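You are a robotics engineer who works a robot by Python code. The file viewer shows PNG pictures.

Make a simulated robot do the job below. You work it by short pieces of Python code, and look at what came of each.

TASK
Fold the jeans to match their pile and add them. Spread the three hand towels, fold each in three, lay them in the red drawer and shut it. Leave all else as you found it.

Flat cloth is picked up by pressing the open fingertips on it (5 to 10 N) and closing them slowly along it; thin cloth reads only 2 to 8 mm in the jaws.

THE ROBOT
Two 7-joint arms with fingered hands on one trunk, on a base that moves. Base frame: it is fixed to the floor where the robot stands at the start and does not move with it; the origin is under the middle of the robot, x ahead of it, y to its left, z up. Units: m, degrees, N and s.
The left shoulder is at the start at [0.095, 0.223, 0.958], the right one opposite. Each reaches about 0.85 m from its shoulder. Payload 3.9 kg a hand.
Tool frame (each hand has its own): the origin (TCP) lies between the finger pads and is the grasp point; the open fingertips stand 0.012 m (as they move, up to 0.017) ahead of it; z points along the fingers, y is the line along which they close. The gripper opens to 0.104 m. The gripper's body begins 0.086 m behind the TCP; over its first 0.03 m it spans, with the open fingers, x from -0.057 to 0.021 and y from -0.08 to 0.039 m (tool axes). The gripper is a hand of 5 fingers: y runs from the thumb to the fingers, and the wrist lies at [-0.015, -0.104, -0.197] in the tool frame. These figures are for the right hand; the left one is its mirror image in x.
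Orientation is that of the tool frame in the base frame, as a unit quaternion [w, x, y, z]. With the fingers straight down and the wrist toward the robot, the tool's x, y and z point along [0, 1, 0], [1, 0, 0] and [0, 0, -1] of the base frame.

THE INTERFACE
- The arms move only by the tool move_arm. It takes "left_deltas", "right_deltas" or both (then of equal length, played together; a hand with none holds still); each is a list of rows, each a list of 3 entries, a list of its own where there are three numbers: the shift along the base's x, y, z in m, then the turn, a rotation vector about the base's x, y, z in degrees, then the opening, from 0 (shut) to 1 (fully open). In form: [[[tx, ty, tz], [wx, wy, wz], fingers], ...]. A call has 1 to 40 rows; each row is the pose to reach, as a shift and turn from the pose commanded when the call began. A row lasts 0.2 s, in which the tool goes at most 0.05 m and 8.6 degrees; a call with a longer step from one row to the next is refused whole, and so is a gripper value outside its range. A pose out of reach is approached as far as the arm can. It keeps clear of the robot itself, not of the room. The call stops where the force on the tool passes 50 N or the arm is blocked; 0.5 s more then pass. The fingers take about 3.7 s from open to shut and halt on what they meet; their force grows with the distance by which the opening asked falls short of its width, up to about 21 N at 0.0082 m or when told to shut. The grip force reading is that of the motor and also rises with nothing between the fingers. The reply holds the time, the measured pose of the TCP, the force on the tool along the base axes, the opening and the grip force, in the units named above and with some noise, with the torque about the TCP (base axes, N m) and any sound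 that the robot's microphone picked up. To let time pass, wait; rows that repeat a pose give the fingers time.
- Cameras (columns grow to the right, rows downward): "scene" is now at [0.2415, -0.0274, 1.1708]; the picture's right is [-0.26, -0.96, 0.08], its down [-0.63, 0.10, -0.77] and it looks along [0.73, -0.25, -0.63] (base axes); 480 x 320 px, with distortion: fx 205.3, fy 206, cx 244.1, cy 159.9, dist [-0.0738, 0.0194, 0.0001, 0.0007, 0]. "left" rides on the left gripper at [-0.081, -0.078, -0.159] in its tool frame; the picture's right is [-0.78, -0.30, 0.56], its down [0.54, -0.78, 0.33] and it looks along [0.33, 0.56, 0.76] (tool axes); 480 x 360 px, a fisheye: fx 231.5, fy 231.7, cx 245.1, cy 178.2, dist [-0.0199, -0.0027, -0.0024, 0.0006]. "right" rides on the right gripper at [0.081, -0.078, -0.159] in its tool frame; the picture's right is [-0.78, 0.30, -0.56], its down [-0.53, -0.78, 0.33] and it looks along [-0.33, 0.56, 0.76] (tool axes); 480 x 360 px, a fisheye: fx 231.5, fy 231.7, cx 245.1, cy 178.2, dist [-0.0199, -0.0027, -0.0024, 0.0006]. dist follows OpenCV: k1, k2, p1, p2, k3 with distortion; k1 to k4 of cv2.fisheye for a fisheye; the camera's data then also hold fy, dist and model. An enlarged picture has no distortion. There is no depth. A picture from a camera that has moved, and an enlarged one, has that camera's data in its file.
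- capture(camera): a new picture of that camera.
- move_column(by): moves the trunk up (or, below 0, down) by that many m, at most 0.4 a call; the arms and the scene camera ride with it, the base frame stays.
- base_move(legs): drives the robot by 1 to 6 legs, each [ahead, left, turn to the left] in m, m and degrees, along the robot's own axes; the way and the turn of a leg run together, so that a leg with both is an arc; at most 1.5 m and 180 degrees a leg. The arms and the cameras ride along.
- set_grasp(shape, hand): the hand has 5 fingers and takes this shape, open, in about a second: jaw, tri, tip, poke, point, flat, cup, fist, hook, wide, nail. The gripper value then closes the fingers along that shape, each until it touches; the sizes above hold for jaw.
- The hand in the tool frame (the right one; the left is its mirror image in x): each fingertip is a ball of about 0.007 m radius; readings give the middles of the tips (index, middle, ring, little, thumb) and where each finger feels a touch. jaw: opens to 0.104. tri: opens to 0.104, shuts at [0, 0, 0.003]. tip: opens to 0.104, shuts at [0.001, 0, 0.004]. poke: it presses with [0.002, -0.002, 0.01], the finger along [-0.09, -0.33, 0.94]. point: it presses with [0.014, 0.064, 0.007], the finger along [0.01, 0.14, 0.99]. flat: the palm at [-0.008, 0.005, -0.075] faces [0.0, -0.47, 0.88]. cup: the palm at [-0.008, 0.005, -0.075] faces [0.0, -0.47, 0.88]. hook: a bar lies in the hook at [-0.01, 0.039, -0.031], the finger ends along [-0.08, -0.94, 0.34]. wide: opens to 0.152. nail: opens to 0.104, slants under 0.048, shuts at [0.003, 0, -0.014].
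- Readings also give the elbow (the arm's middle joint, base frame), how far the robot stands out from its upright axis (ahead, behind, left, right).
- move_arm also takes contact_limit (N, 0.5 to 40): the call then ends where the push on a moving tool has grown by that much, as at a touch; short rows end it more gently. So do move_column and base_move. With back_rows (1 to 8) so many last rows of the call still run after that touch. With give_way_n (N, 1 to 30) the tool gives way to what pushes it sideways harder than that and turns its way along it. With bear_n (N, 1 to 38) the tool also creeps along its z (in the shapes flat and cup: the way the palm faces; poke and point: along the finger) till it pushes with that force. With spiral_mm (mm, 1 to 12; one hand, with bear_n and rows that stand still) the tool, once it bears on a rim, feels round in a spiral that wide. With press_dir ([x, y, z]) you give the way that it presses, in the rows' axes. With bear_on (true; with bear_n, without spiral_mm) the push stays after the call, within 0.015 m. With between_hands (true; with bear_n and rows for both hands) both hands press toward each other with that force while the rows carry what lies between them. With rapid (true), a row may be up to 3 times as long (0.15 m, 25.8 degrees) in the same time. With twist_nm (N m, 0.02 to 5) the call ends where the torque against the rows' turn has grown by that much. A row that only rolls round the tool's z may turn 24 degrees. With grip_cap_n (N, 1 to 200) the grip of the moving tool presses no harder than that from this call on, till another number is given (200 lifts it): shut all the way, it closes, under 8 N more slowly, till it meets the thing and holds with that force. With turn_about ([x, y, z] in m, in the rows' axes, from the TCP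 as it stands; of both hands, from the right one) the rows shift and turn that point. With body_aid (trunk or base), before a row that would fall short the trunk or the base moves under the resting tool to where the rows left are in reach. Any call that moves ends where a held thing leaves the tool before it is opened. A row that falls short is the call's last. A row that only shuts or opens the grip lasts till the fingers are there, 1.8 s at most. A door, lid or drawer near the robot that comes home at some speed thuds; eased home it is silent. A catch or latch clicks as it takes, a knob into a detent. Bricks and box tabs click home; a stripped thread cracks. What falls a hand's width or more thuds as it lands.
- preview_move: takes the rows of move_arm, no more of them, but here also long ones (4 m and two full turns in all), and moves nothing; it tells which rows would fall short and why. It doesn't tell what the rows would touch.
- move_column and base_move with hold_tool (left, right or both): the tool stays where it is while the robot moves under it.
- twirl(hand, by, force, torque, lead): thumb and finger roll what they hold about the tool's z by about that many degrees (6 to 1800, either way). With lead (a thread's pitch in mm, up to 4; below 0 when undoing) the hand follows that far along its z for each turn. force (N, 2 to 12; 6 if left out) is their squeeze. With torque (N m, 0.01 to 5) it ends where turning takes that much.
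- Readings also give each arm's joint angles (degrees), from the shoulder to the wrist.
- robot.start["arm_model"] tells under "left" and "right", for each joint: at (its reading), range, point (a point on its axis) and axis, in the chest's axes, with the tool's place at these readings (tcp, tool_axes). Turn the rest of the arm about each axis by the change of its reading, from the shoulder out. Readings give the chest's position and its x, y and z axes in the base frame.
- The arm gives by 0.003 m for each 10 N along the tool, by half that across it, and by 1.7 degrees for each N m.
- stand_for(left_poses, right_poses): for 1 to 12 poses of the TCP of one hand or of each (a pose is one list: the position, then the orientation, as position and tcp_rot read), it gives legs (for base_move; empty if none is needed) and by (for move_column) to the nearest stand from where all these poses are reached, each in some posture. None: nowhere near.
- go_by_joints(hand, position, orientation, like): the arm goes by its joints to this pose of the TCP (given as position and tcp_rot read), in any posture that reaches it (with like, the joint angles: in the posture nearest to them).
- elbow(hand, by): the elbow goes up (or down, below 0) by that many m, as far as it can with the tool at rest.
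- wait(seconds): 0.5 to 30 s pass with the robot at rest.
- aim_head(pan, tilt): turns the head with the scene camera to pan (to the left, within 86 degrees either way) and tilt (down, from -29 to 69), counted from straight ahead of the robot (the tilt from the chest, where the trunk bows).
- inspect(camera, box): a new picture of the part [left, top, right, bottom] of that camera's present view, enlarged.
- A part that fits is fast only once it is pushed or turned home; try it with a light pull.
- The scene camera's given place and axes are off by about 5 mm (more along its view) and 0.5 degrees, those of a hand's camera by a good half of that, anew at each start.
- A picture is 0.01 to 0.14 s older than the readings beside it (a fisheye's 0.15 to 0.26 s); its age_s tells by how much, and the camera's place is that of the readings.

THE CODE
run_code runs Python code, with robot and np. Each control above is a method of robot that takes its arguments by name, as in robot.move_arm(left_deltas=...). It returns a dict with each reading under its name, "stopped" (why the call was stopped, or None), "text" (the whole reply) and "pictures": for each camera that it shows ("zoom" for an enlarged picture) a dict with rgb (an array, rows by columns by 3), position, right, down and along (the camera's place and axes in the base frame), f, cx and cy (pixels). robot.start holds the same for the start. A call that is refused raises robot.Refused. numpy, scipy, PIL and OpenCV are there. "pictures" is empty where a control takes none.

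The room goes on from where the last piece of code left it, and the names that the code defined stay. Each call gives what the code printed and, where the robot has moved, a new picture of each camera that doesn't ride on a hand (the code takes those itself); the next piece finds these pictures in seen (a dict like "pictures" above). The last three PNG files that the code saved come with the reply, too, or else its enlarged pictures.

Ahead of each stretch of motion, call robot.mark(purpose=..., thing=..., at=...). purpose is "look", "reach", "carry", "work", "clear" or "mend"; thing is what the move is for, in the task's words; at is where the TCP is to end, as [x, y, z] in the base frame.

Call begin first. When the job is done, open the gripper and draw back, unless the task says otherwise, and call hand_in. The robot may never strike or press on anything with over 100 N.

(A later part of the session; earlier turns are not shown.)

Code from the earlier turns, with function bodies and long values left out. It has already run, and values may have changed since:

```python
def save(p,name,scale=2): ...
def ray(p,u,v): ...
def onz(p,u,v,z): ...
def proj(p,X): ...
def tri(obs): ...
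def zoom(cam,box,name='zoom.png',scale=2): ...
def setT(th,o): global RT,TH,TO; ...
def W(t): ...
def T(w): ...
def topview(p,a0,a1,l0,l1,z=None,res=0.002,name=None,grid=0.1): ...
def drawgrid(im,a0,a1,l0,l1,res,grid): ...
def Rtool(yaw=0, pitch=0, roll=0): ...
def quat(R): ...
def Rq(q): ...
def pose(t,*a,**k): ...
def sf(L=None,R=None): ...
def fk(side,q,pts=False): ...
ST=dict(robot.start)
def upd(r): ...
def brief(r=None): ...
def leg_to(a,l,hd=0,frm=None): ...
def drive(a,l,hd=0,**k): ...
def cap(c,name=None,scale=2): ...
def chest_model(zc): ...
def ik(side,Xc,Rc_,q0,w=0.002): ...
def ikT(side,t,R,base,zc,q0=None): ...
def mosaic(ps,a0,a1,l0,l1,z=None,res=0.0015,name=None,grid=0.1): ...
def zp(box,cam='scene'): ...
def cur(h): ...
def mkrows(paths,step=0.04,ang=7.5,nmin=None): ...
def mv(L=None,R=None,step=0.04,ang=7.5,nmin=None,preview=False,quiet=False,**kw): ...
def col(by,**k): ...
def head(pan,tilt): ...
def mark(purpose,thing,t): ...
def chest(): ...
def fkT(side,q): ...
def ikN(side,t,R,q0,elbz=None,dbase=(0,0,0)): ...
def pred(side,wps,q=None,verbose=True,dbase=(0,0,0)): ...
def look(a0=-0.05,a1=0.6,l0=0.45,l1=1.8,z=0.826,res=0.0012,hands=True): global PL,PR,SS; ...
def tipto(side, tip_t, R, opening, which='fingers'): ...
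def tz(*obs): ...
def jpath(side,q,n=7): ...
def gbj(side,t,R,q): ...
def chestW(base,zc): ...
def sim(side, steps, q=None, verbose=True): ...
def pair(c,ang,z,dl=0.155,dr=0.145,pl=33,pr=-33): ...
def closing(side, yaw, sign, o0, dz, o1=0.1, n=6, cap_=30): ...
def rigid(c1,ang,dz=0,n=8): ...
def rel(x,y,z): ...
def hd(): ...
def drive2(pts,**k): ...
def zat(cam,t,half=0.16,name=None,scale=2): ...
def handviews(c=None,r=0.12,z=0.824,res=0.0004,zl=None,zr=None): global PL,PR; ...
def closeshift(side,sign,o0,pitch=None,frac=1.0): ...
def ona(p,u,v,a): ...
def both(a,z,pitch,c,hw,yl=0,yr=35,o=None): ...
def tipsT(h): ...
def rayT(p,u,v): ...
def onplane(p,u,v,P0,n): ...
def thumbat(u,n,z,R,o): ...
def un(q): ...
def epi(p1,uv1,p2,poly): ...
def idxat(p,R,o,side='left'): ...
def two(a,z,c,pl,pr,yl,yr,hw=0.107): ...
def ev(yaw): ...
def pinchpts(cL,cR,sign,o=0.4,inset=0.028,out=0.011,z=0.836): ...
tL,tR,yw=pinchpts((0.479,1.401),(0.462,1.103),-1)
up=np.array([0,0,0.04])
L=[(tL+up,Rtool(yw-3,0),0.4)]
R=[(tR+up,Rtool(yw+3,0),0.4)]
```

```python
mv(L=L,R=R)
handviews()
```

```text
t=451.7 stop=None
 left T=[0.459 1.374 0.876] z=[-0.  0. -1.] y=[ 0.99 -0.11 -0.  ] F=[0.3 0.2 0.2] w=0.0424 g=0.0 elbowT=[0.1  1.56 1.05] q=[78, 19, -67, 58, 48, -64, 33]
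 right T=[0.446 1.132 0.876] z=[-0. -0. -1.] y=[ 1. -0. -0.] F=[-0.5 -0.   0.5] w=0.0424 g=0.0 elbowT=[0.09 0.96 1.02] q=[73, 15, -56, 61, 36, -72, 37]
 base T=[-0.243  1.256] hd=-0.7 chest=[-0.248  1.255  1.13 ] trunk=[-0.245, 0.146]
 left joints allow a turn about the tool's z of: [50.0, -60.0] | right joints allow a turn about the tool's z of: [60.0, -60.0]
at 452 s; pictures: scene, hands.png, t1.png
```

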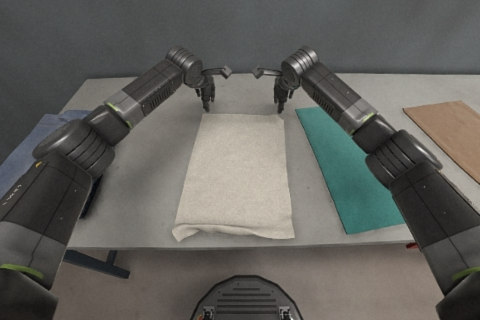

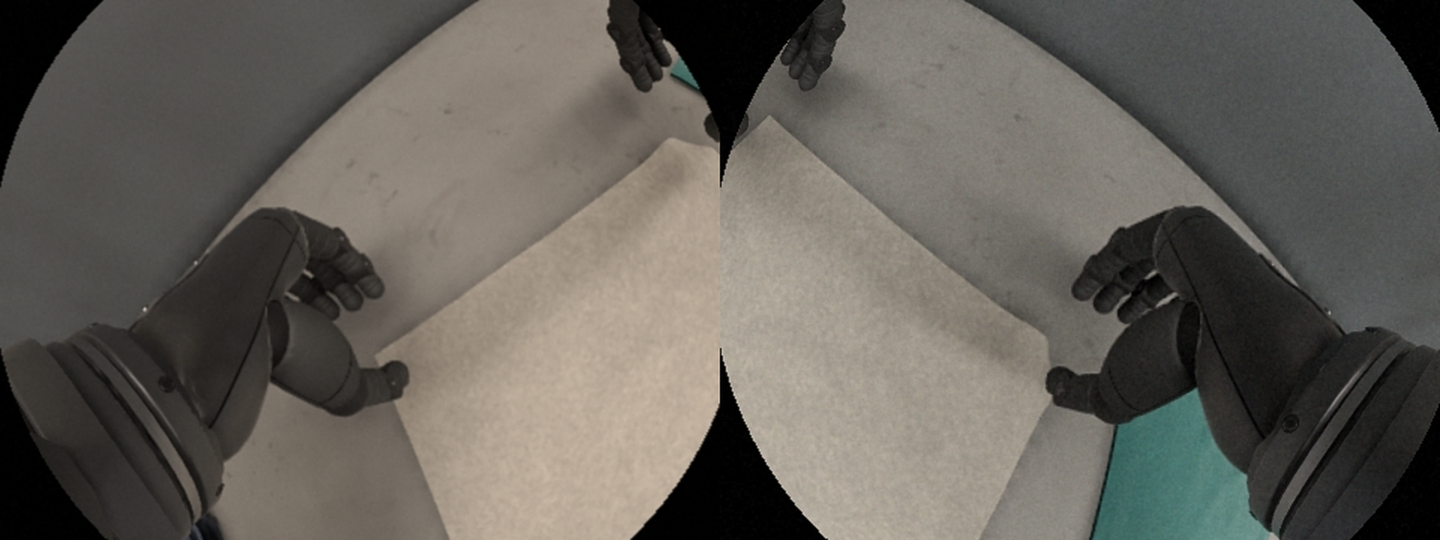

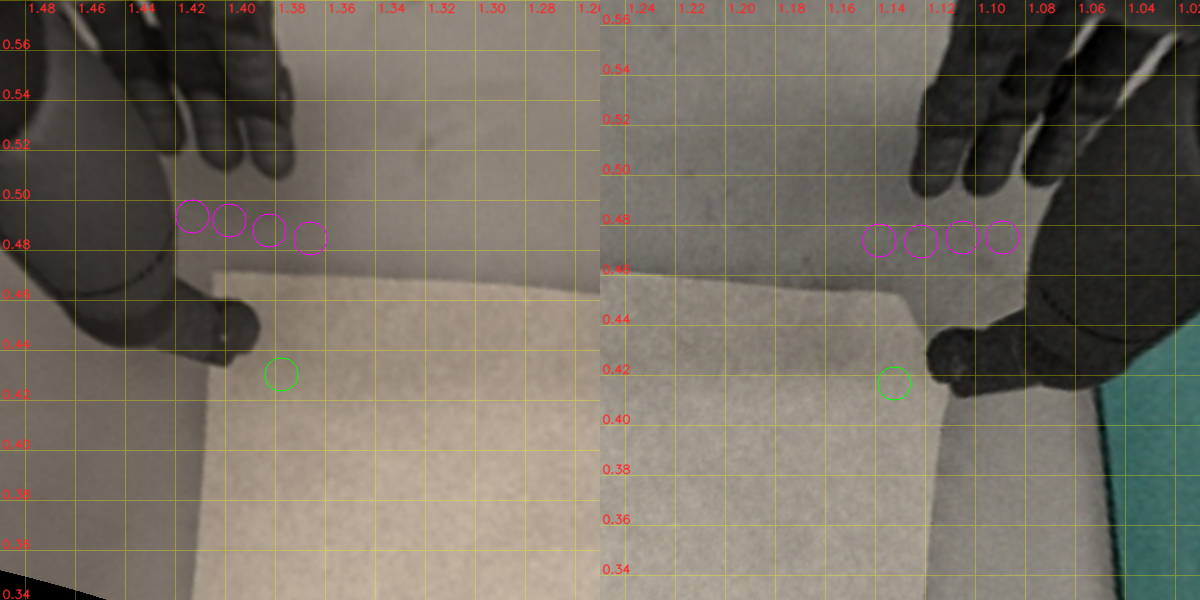

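```python
def press_close(tL,tR,RL,RR,sign,o=0.4,bear=6,frac=1.0):
    mv(L=[(tL,RL,o)],R=[(tR,RR,o)],step=0.015,quiet=True)
    mv(L=[(None,None,o)],R=[(None,None,o)],nmin=[3],bear_n=bear,press_dir=[0,0,-1],quiet=True)
    print('contact',cur('left')[0].round(4),cur('right')[0].round(4),np.round(ST['left_force'],1),np.round(ST['right_force'],1))
    mv(L=closeshift('left',sign,o,frac=frac),R=closeshift('right',sign,o,frac=frac),nmin=[9,1],bear_n=bear+1,press_dir=[0,0,-1])
tL=np.array([0.453,1.378,0.835]); tR=np.array([0.437,1.141,0.835])
press_close(tL,tR,Rtool(-5,0),Rtool(-2,0),-1)
ZL=zat('left',cur('left')[0],0.06,'z2.png'); ZR=zat('right',cur('right')[0],0.06,'z3.png')
```

```text
contact [0.4532 1.3775 0.8339] [0.4368 1.1414 0.8334] [0.2 0.2 7.4] [-0.7  0.3  5.8]
t=456.4 stop=None
 left T=[0.437 1.378 0.832] z=[ 0.01 -0.01 -1.  ] y=[ 1.   -0.09  0.01] F=[ 2.4 -0.8  8.1] w=0.0101 g=21.2 elbowT=[0.08 1.58 1.02] q=[72, 22, -67, 65, 43, -62, 39]
 right T=[0.42  1.142 0.831] z=[ 0.02  0.   -1.  ] y=[ 1.   -0.04  0.02] F=[ 2.4 -1.4  8.2] w=0.0112 g=21.3 elbowT=[0.07 0.95 0.99] q=[66, 16, -57, 68, 30, -71, 44]
 base T=[-0.243  1.256] hd=-0.7 chest=[-0.25   1.255  1.13 ] trunk=[-0.245, 0.146]
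 left_touch: [[-0.0091, 0.0145, 0.012], -, -, -, -] | right_touch: [[0.0099, 0.0127, 0.0113], -, -, -, -] | left joints allow a turn about the tool's z of: [60.0, -70.0] | right joints allow a turn about the tool's z of: [70.0, -70.0]
at 456 s; pictures: scene, z2.png, z3.png
```

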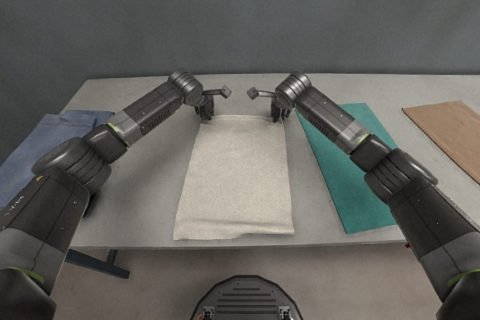

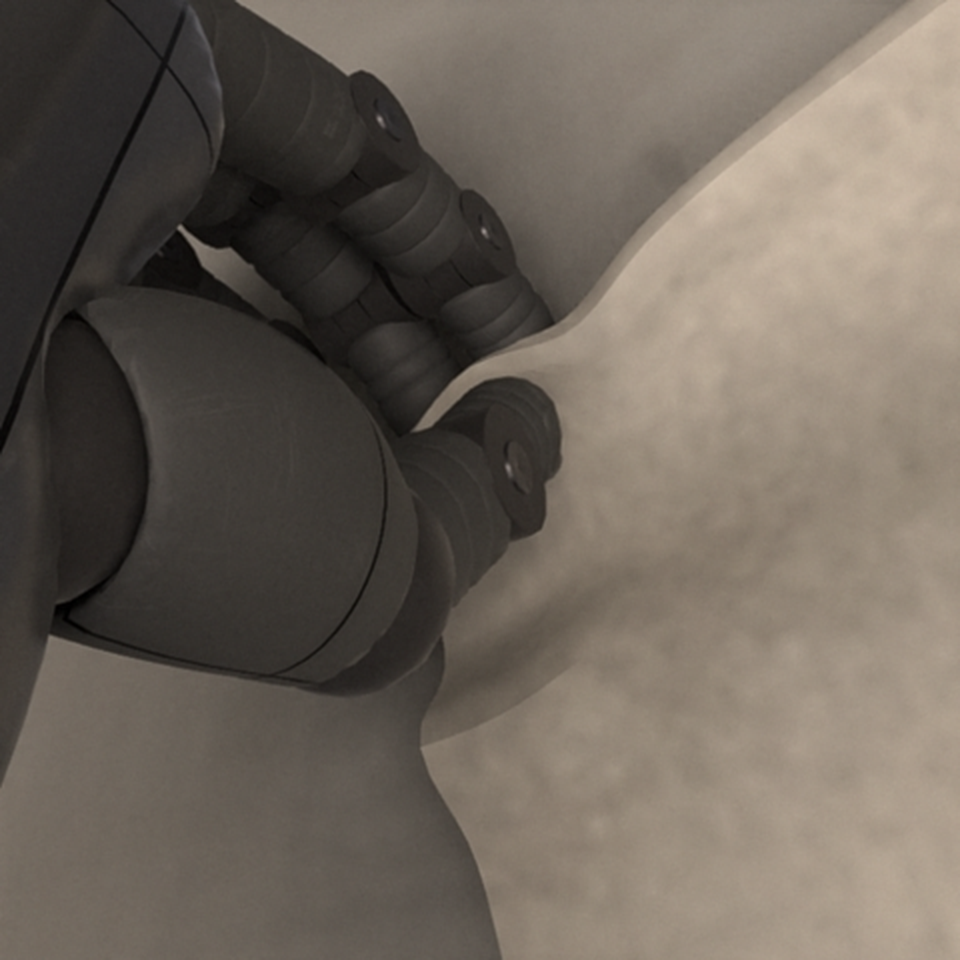

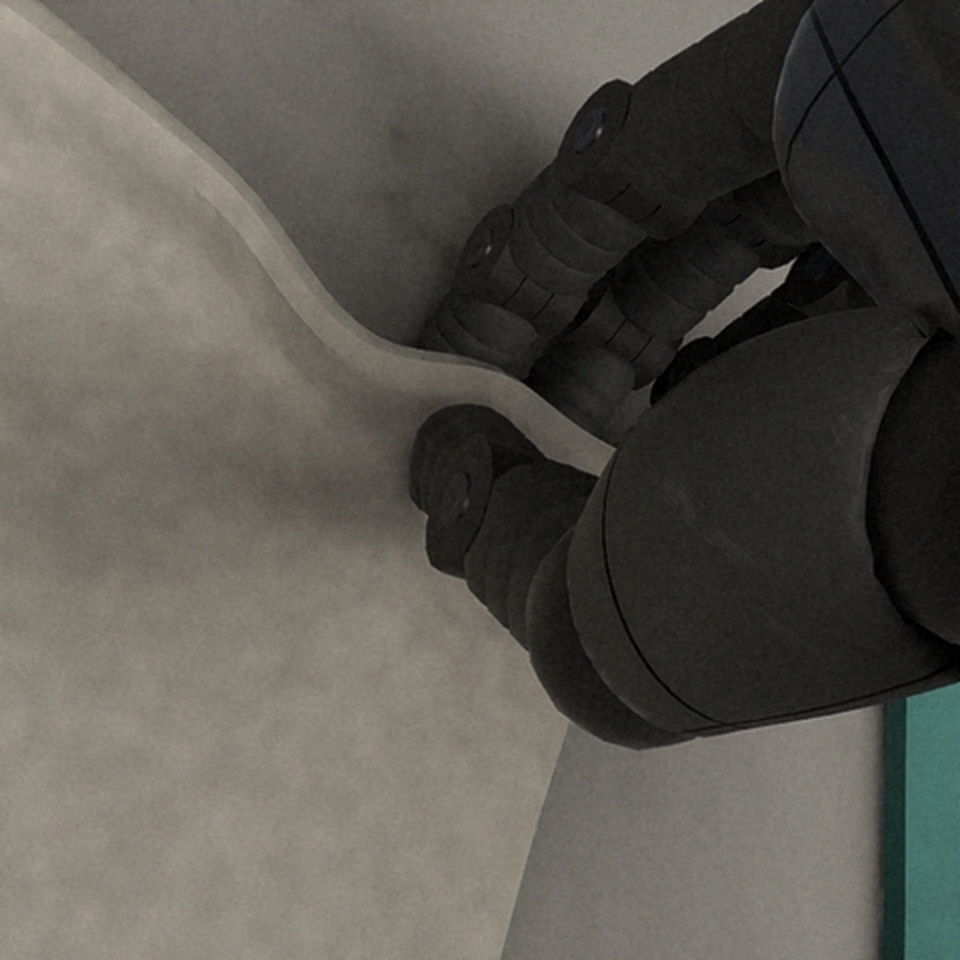

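```python
e,n=ev(-3.5)
pL=cur('left')[0]; pR=cur('right')[0]
L=[(pL+[0.008,0,0.016],None,None),(pL+0.072*e+[0,0,0.022],Rtool(-5,8),None)]
R=[(pR+[0.008,0,0.017],None,None),(pR+0.072*e+[0,0,0.023],Rtool(-2,8),None)]
pred('left',L)
mark('work','white towel: draw it flat',(L[1][0]+R[1][0])/2)
mv(L=L,R=R,step=0.015)
robot.wait(seconds=0.5)
look(-0.05,0.6,1.0,1.55,res=0.0007)
```

```text
left [0.445 1.378 0.848] q [ 75  21 -67  62  45 -63  37] err 0.0 0.0 elbow [0.088 1.574 1.028]
left [0.508 1.374 0.854] q [ 78  12 -67  43  44 -50  31] err 0.0 0.0 elbow [0.104 1.526 1.04 ]
t=458.5 stop=None
 left T=[0.507 1.375 0.848] z=[ 0.13 -0.01 -0.99] y=[ 0.99 -0.09  0.13] F=[-0.  -0.4  0. ] w=0.0061 g=20.7 elbowT=[0.1  1.53 1.04] q=[76, 13, -65, 44, 42, -51, 30]
 right T=[0.49  1.138 0.849] z=[ 0.13 -0.01 -0.99] y=[ 0.99 -0.04  0.13] F=[ 0.2 -0.3  0.5] w=0.0055 g=20.8 elbowT=[0.09 0.99 1.01] q=[72, 9, -56, 49, 28, -59, 38]
 base T=[-0.243  1.256] hd=-0.7 chest=[-0.248  1.255  1.13 ] trunk=[-0.245, 0.146]
 left joints allow a turn about the tool's z of: [30.0, -40.0] | right joints allow a turn about the tool's z of: [40.0, -50.0]
at 459 s; pictures: scene, scene.png, top.png, hands.png
```

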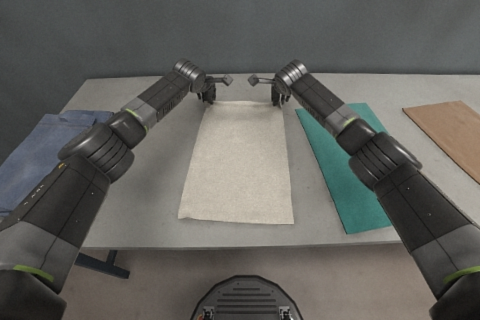

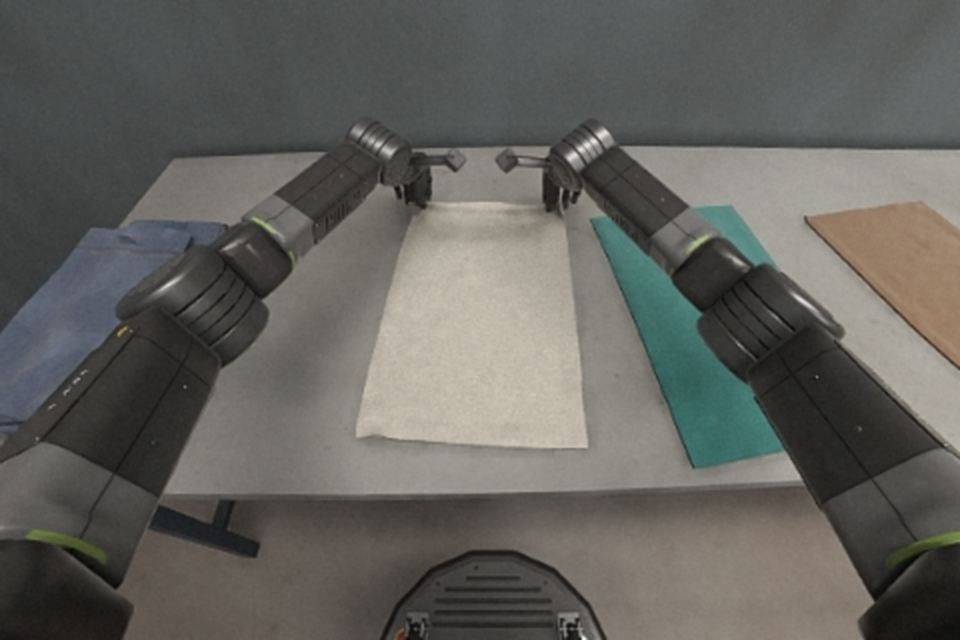

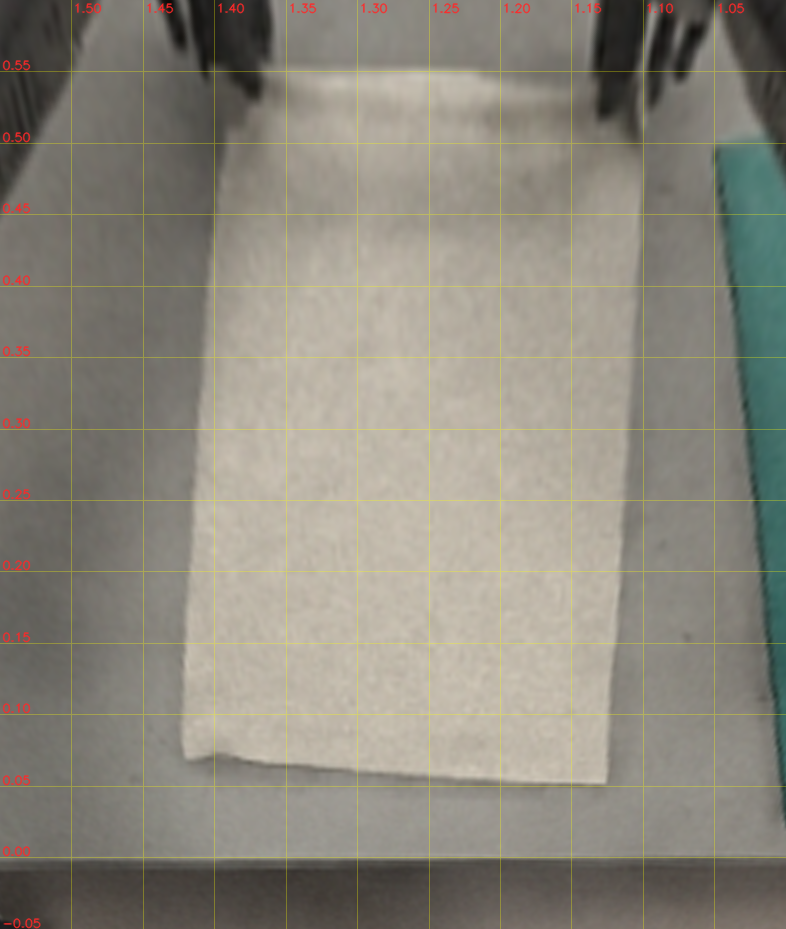

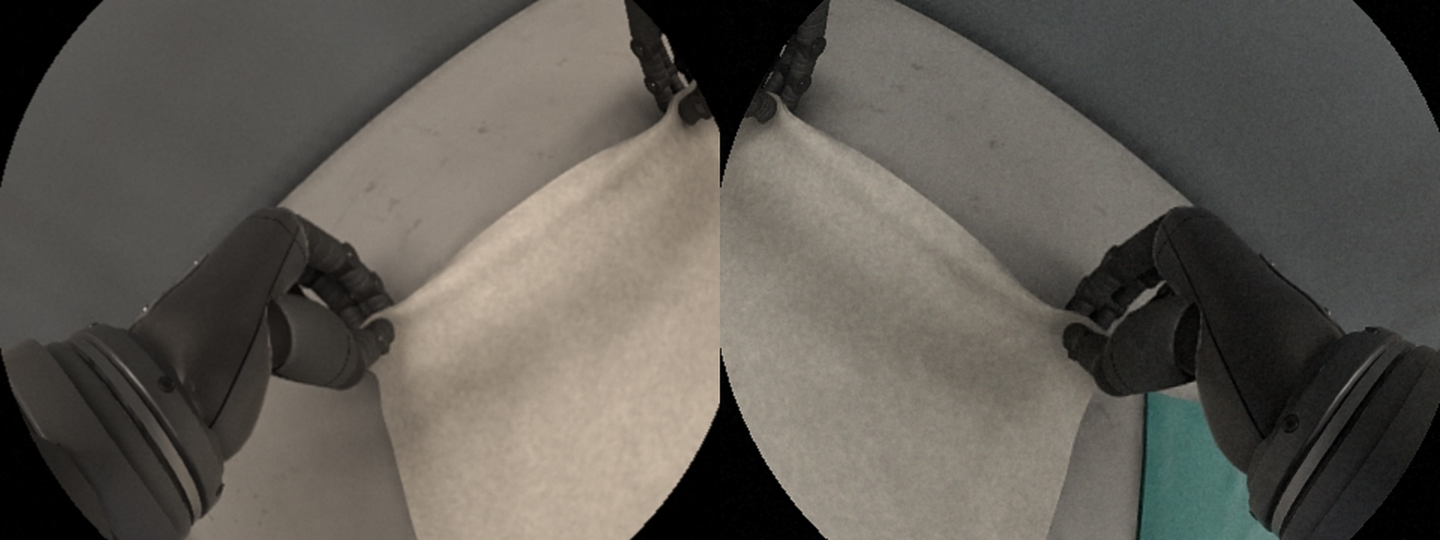

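```python
def foldpath(p0,p1,yaw,pt0,pt1,zap=0.928):
    p0=np.array(p0);p1=np.array(p1); out=[]
    for f,h in ((0.12,0.42),(0.32,0.83),(0.5,1.0),(0.68,0.85),(0.88,0.40),(1.0,0.0)):
        p=p0+f*(p1-p0); p[2]=p[2]+h*(zap-p[2]); out.append((p,Rtool(yaw,pt0+f*(pt1-pt0)),None))
    return out
NL=np.array([0.066,1.422,0]); NR=np.array([0.050,1.126,0]); e,n=ev(-3.2)
pL=cur('left')[0]; pR=cur('right')[0]
print((pL-NL)@e,(pR-NR)@e,(pL-NL)@n,(pR-NR)@n)
qL=NL+0.218*e-0.028*n; qR=NR+0.218*e+0.031*n; qL[2]=qR[2]=0.848
L=foldpath(pL,qL,-5,8,22); R=foldpath(pR,qR,-1,8,22)
pred('left',L[2::3]);pred('right',R[2::3]); print(np.linalg.norm(qL-qR),np.linalg.norm(pL-pR))
mark('work','white towel: fold the far third',(qL+qR)/2)
mv(L=L,R=R,step=0.02)
look(-0.05,0.6,1.0,1.55,res=0.0007)
```

```text
0.44267738931752226 0.4389707924304228 -0.02226509249062732 0.0363202145131017
left [0.394 1.378 0.928] q [ 72  33 -64  94  31 -70  52] err 0.0 0.0 elbow [0.06  1.638 1.024]
left [0.282 1.382 0.848] q [ 53  43 -68 119   6 -72  70] err 0.0 0.0 elbow [-0.011  1.687  0.967]
right [0.38  1.141 0.928] q [ 65  25 -55  96  22 -80  53] err 0.0 0.0 elbow [0.054 0.903 0.989]
right [0.269 1.145 0.848] q [ 47  34 -62 119   0 -82  67] err 0.0 0.0 elbow [-0.019  0.861  0.926]
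0.23743224293937973 0.23786746309657403
t=463.2 stop=None
 left T=[0.282 1.382 0.847] z=[ 0.37 -0.03 -0.93] y=[ 0.92 -0.08  0.37] F=[ 0.1 -0.2  0.3] w=0.0061 g=21.7 elbowT=[-0.01  1.69  0.98] q=[55, 44, -70, 119, 6, -71, 72]
 right T=[0.269 1.144 0.847] z=[ 0.37 -0.01 -0.93] y=[ 0.93 -0.02  0.37] F=[ 0.3 -0.9 -0.2] w=0.0049 g=20.6 elbowT=[-0.02  0.86  0.93] q=[48, 34, -63, 118, 0, -81, 69]
 base T=[-0.243  1.256] hd=-0.7 chest=[-0.251  1.255  1.13 ] trunk=[-0.245, 0.146]
 left joints allow a turn about the tool's z of: [60.0, -60.0] | right joints allow a turn about the tool's z of: [80.0, -260.0]
at 463 s; pictures: scene, scene.png, top.png, hands.png
```

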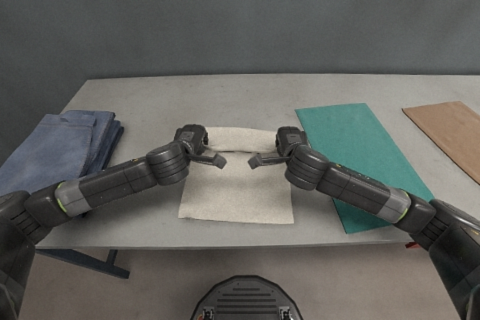

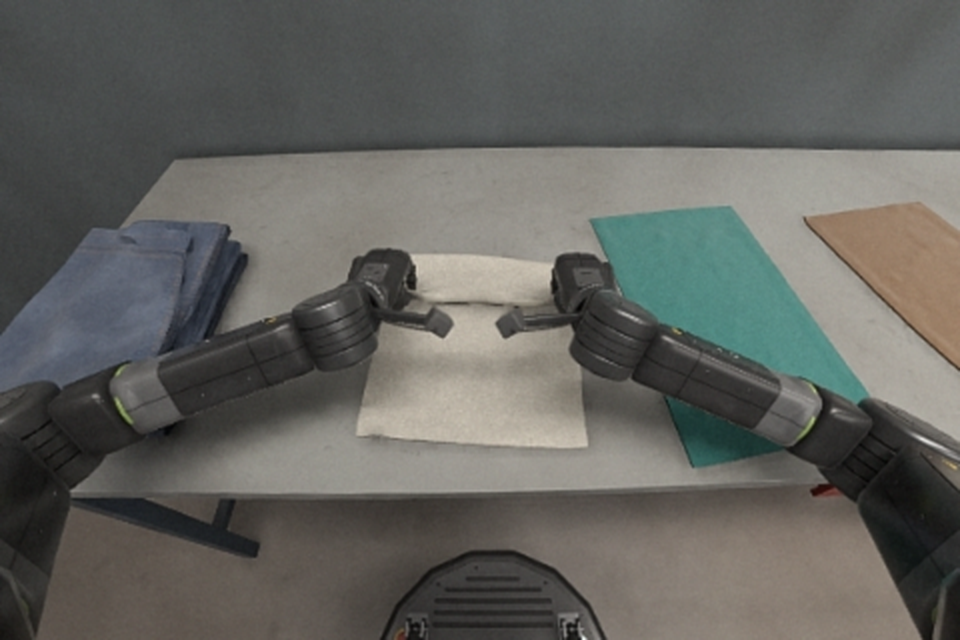

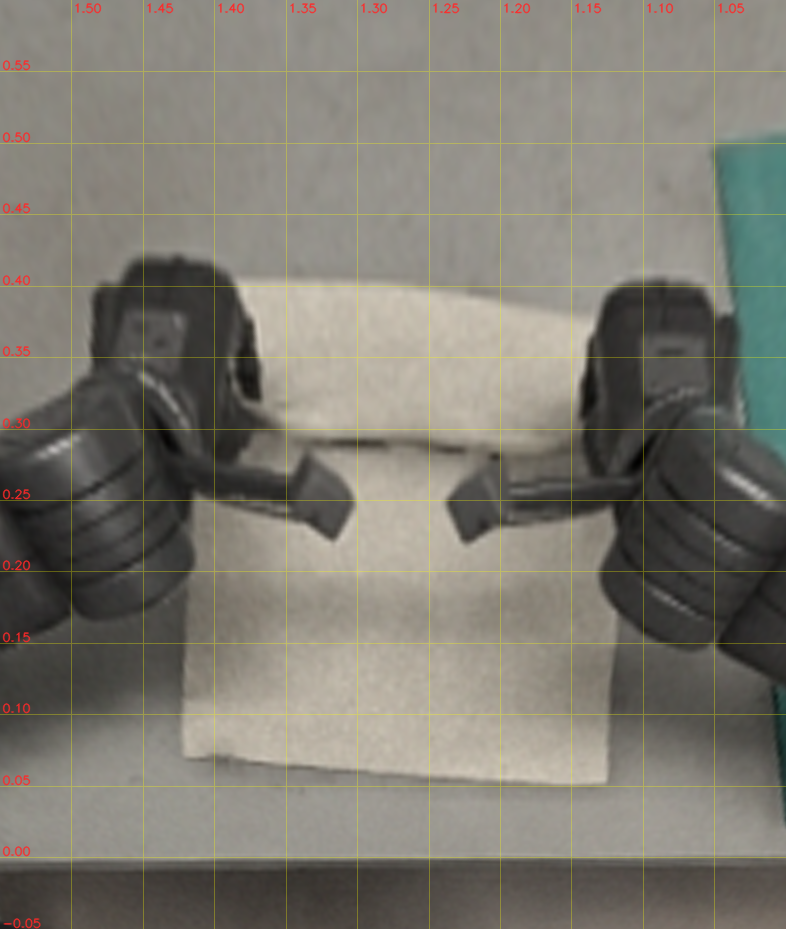

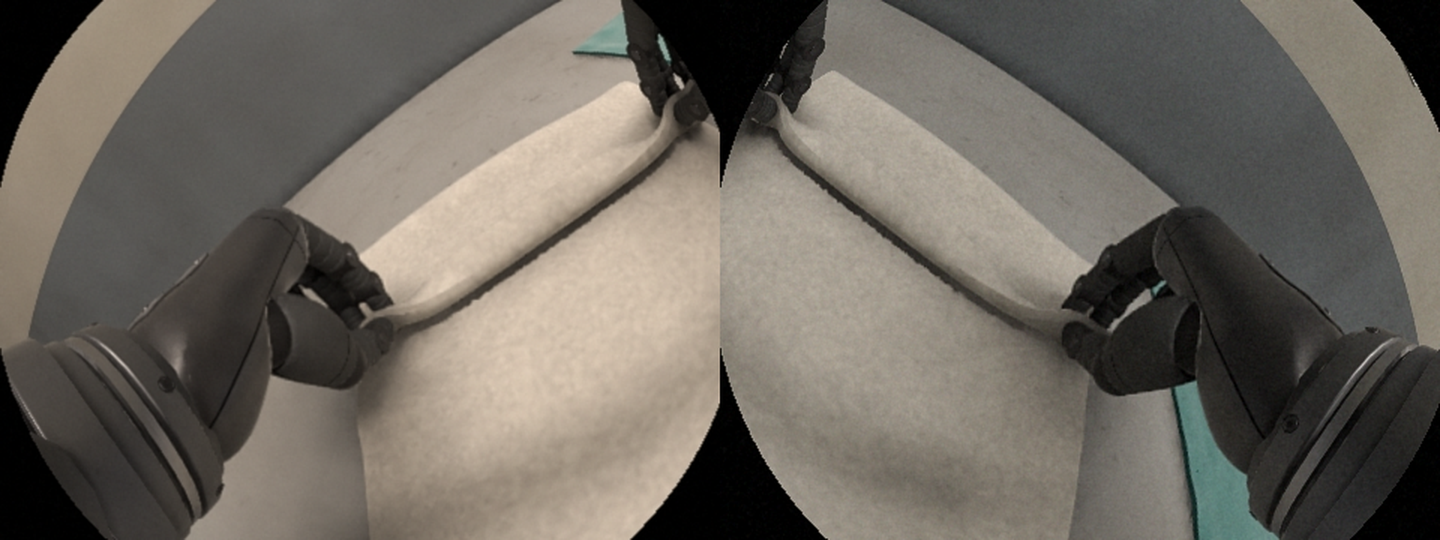

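```python
RL=Rtool(-5,-4); RR=Rtool(-1,-4)
pL=cur('left')[0]; pR=cur('right')[0]
fL=pL+0.034*e; fL[2]=0.838; fR=pR+0.034*e; fR[2]=0.838
L=[(tipto('left',fL,RL,0.45),RL,0.45)]; R=[(tipto('right',fR,RR,0.45),RR,0.45)]
pred('left',L);pred('right',R)
mv(L=L,R=R,nmin=[9])
handviews(zl=0.836,zr=0.836)
ZL=zat('left',cur('left')[0]+[0.01,-0.02,-0.01],0.07,'z2.png')
```

```text
left [0.286 1.38  0.851] q [ 67  37 -67 104  42 -82  56] err 0.0 0.0 elbow [0.038 1.656 1.006]
right [0.273 1.146 0.851] q [ 58  28 -56 105  33 -93  56] err 0.0 0.0 elbow [0.028 0.89  0.961]
t=465.7 stop=None
 left T=[0.286 1.379 0.852] z=[-0.07  0.01 -1.  ] y=[ 0.99 -0.09 -0.07] F=[ 0.  -0.1 -0.3] w=0.0448 g=0.1 elbowT=[0.04 1.66 1.01] q=[66, 37, -66, 104, 42, -82, 56]
 right T=[0.273 1.146 0.852] z=[-0.07  0.   -1.  ] y=[ 1.   -0.02 -0.07] F=[0.2 0.2 0.1] w=0.0437 g=0.1 elbowT=[0.03 0.89 0.96] q=[58, 28, -57, 105, 33, -92, 57]
 base T=[-0.243  1.256] hd=-0.7 chest=[-0.25   1.255  1.13 ] trunk=[-0.245, 0.146]
 left joints allow a turn about the tool's z of: [190.0, -140.0] | right joints allow a turn about the tool's z of: [130.0, -200.0]
at 466 s; pictures: scene, hands.png, t1.png, z2.png
```

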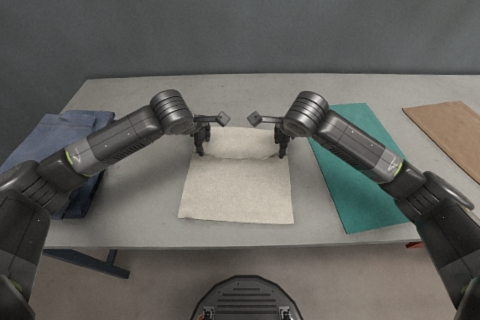

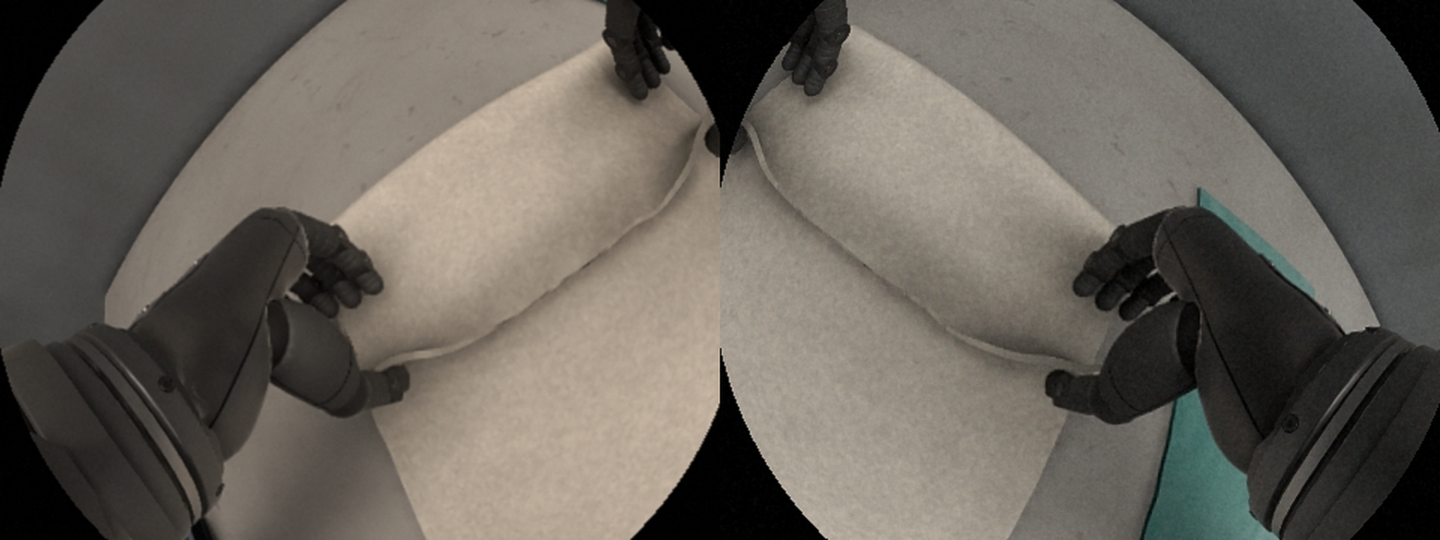

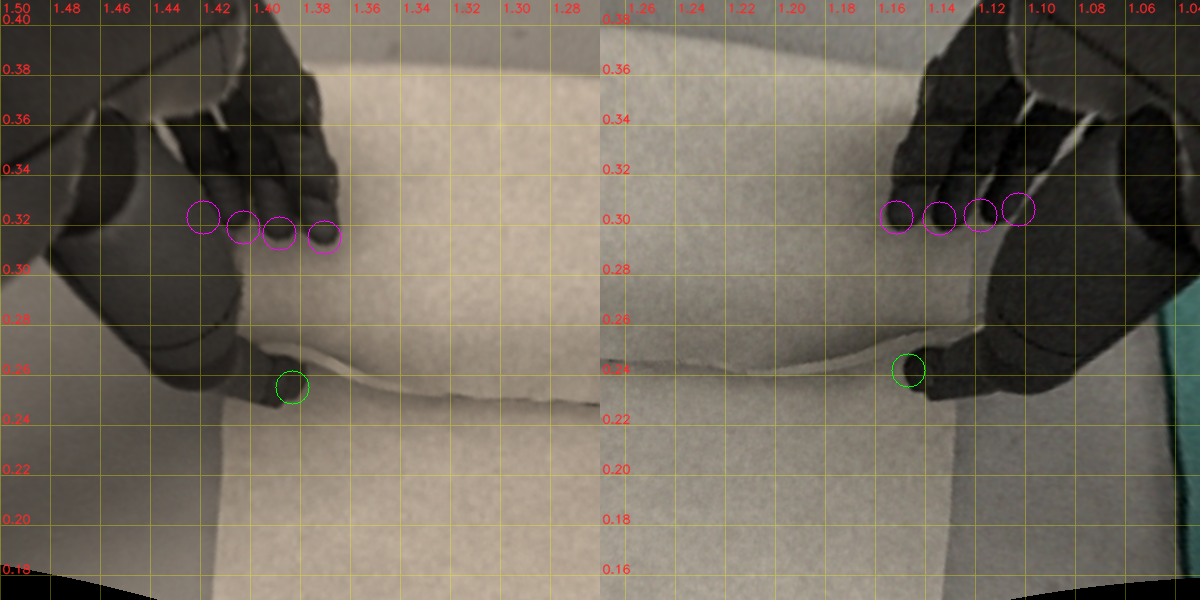

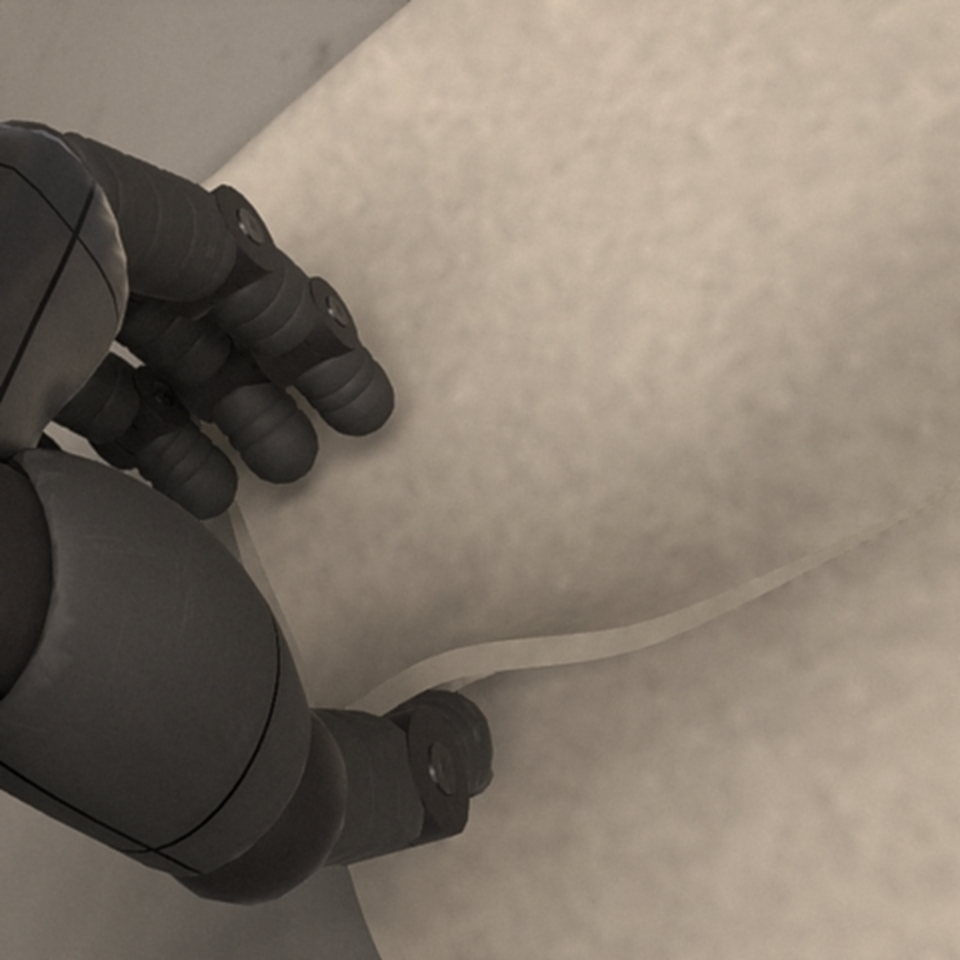

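```python
tL,tR,yw=pinchpts(NL,NR,+1); print(tL,tR,yw)
db=np.array([0.098,0,0]); up=np.array([0,0,0.042])
pL=cur('left')[0]; pR=cur('right')[0]
L=[(pL-0.03*e+[0,0,0.004],None,None),(tL+db+up,Rtool(yw-3,0),0.4)]; R=[(pR-0.03*e+[0,0,0.004],None,None),(tR+db+up,Rtool(yw+3,0),0.4)]
pred('left',L);pred('right',R)
mark('reach','white towel near corners',(tL+tR)/2)
mv(L=L,R=R,step=0.02,quiet=True)
b=T([*ST['robot x, y, heading'][:2],0]); drive(b[0]-0.098,b[1],-0.7)
SS=cap('scene'); mosaic([SS],-0.05,0.5,1.0,1.55,z=0.83,res=0.0007,grid=0.05,name='top.png')
handviews(zl=0.825,zr=0.825)
```

```text
[0.0818 1.3931 0.836 ] [0.0688 1.153  0.836 ] -3.094058058917111
left [0.256 1.381 0.856] q [ 66  39 -67 112  42 -85  60] err 0.0 0.0 elbow [0.029 1.669 1.005]
left [0.18  1.393 0.878] q [ 63  47 -66 131  39 -90  68] err 0.0 0.0 elbow [-0.001  1.704  1.01 ]
right [0.243 1.147 0.856] q [ 57  30 -57 112  33 -96  60] err 0.0 0.0 elbow [0.022 0.879 0.96 ]
right [0.167 1.153 0.878] q [  54   33  -58  130   29 -106   68] err 0.0 0.0 elbow [0.008 0.867 0.952]
t=469.5 stop=None
 left T=[0.083 1.394 0.878] z=[-0.  0. -1.] y=[ 0.99 -0.1  -0.  ] F=[ 0.2 -0.2  0.1] w=0.0414 g=0.1 elbowT=[-0.1   1.7   1.01] q=[62, 47, -65, 131, 39, -90, 68]
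 right T=[0.07  1.154 0.878] z=[ 0.  0. -1.] y=[1. 0. 0.] F=[ 0.5 -0.1 -0.2] w=0.0412 g=0.0 elbowT=[-0.09  0.87  0.95] q=[53, 32, -57, 130, 28, -106, 67]
 base T=[-0.336  1.254] hd=-0.9 chest=[-0.347  1.255  1.13 ] trunk=[-0.245, 0.146]
at 469 s; pictures: scene, top.png, hands.png, t1.png
```

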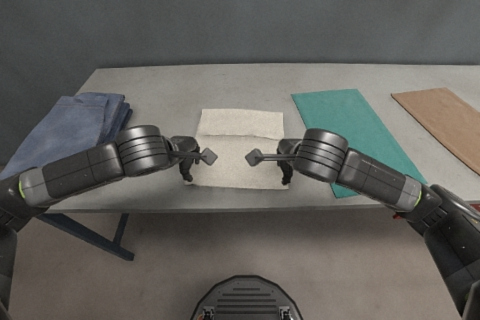

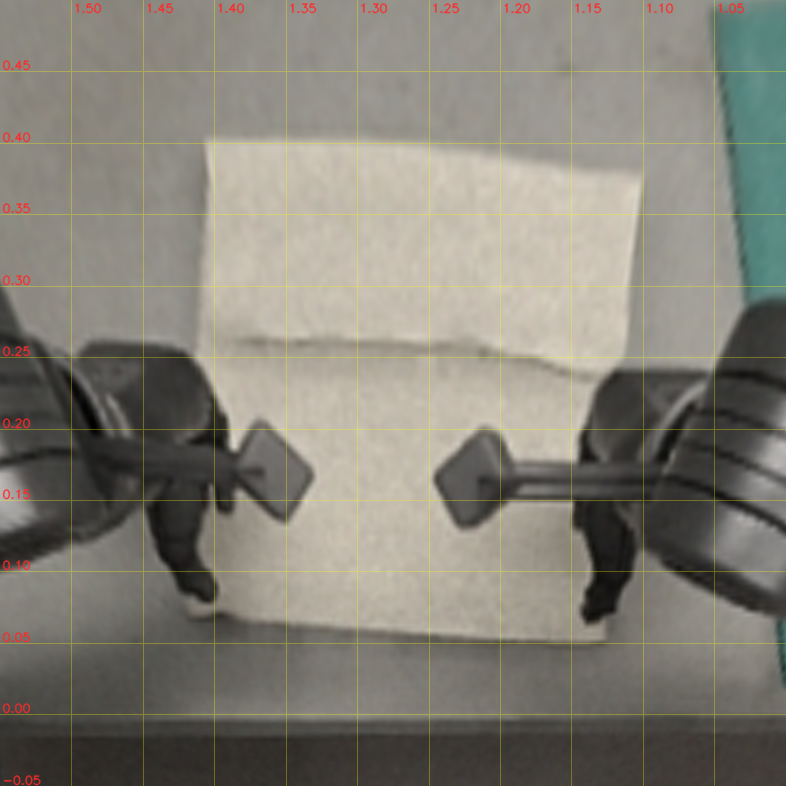

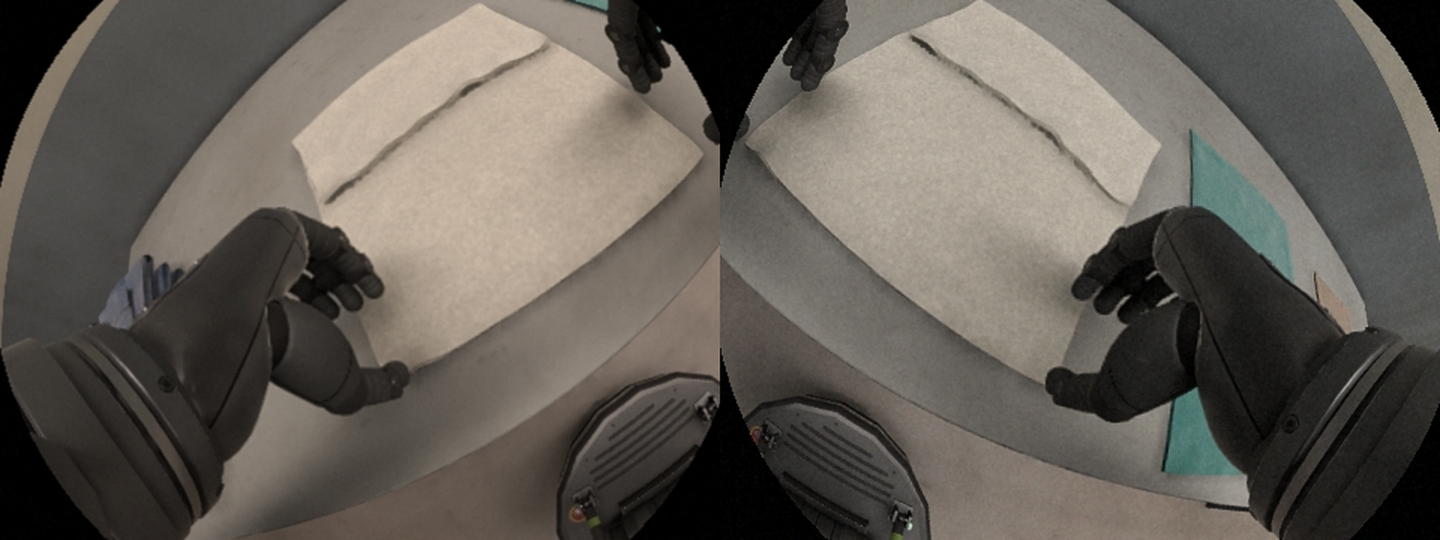

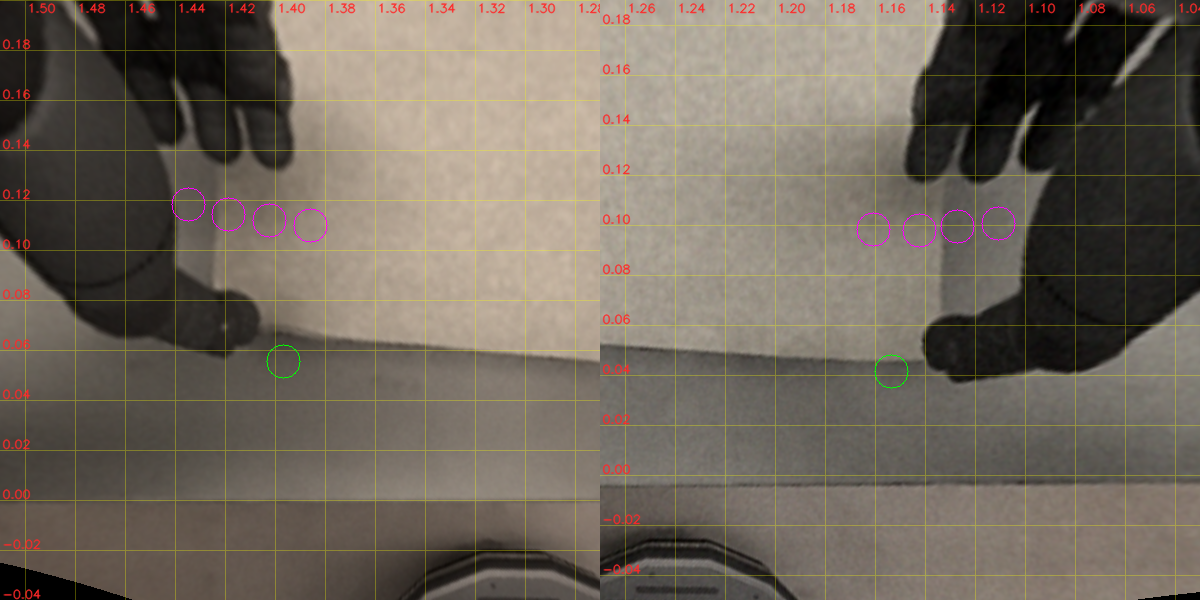

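```python
tL=np.array([0.083,1.396,0.835]); tR=np.array([0.063,1.161,0.835])
press_close(tL,tR,Rtool(-6,0),Rtool(-1,0),+1)
ZL=zat('left',cur('left')[0],0.06,'z2.png'); ZR=zat('right',cur('right')[0],0.06,'z3.png')
```

```text
contact [0.0827 1.3961 0.8335] [0.0624 1.1608 0.8342] [ 0.7 -0.1  5.4] [ 0.1 -0.2  4.8]
t=474.1 stop=None
 left T=[0.1   1.394 0.834] z=[ 0.01 -0.   -1.  ] y=[ 0.99 -0.11  0.01] F=[-1.3 -0.5  7.9] w=0.0118 g=20.8 elbowT=[-0.11  1.7   0.99] q=[58, 47, -68, 126, 32, -83, 66]
 right T=[0.08  1.161 0.833] z=[ 0.01  0.   -1.  ] y=[ 1.   -0.01  0.01] F=[-2.2 -1.1  8.5] w=0.0108 g=21.0 elbowT=[-0.1   0.87  0.93] q=[49, 31, -61, 125, 21, -99, 68]
 base T=[-0.336  1.254] hd=-0.9 chest=[-0.35   1.255  1.13 ] trunk=[-0.245, 0.146]
 left joints allow a turn about the tool's z of: [230.0, -100.0] | right joints allow a turn about the tool's z of: [20.0, -250.0]
at 474 s; pictures: scene, z2.png, z3.png
```

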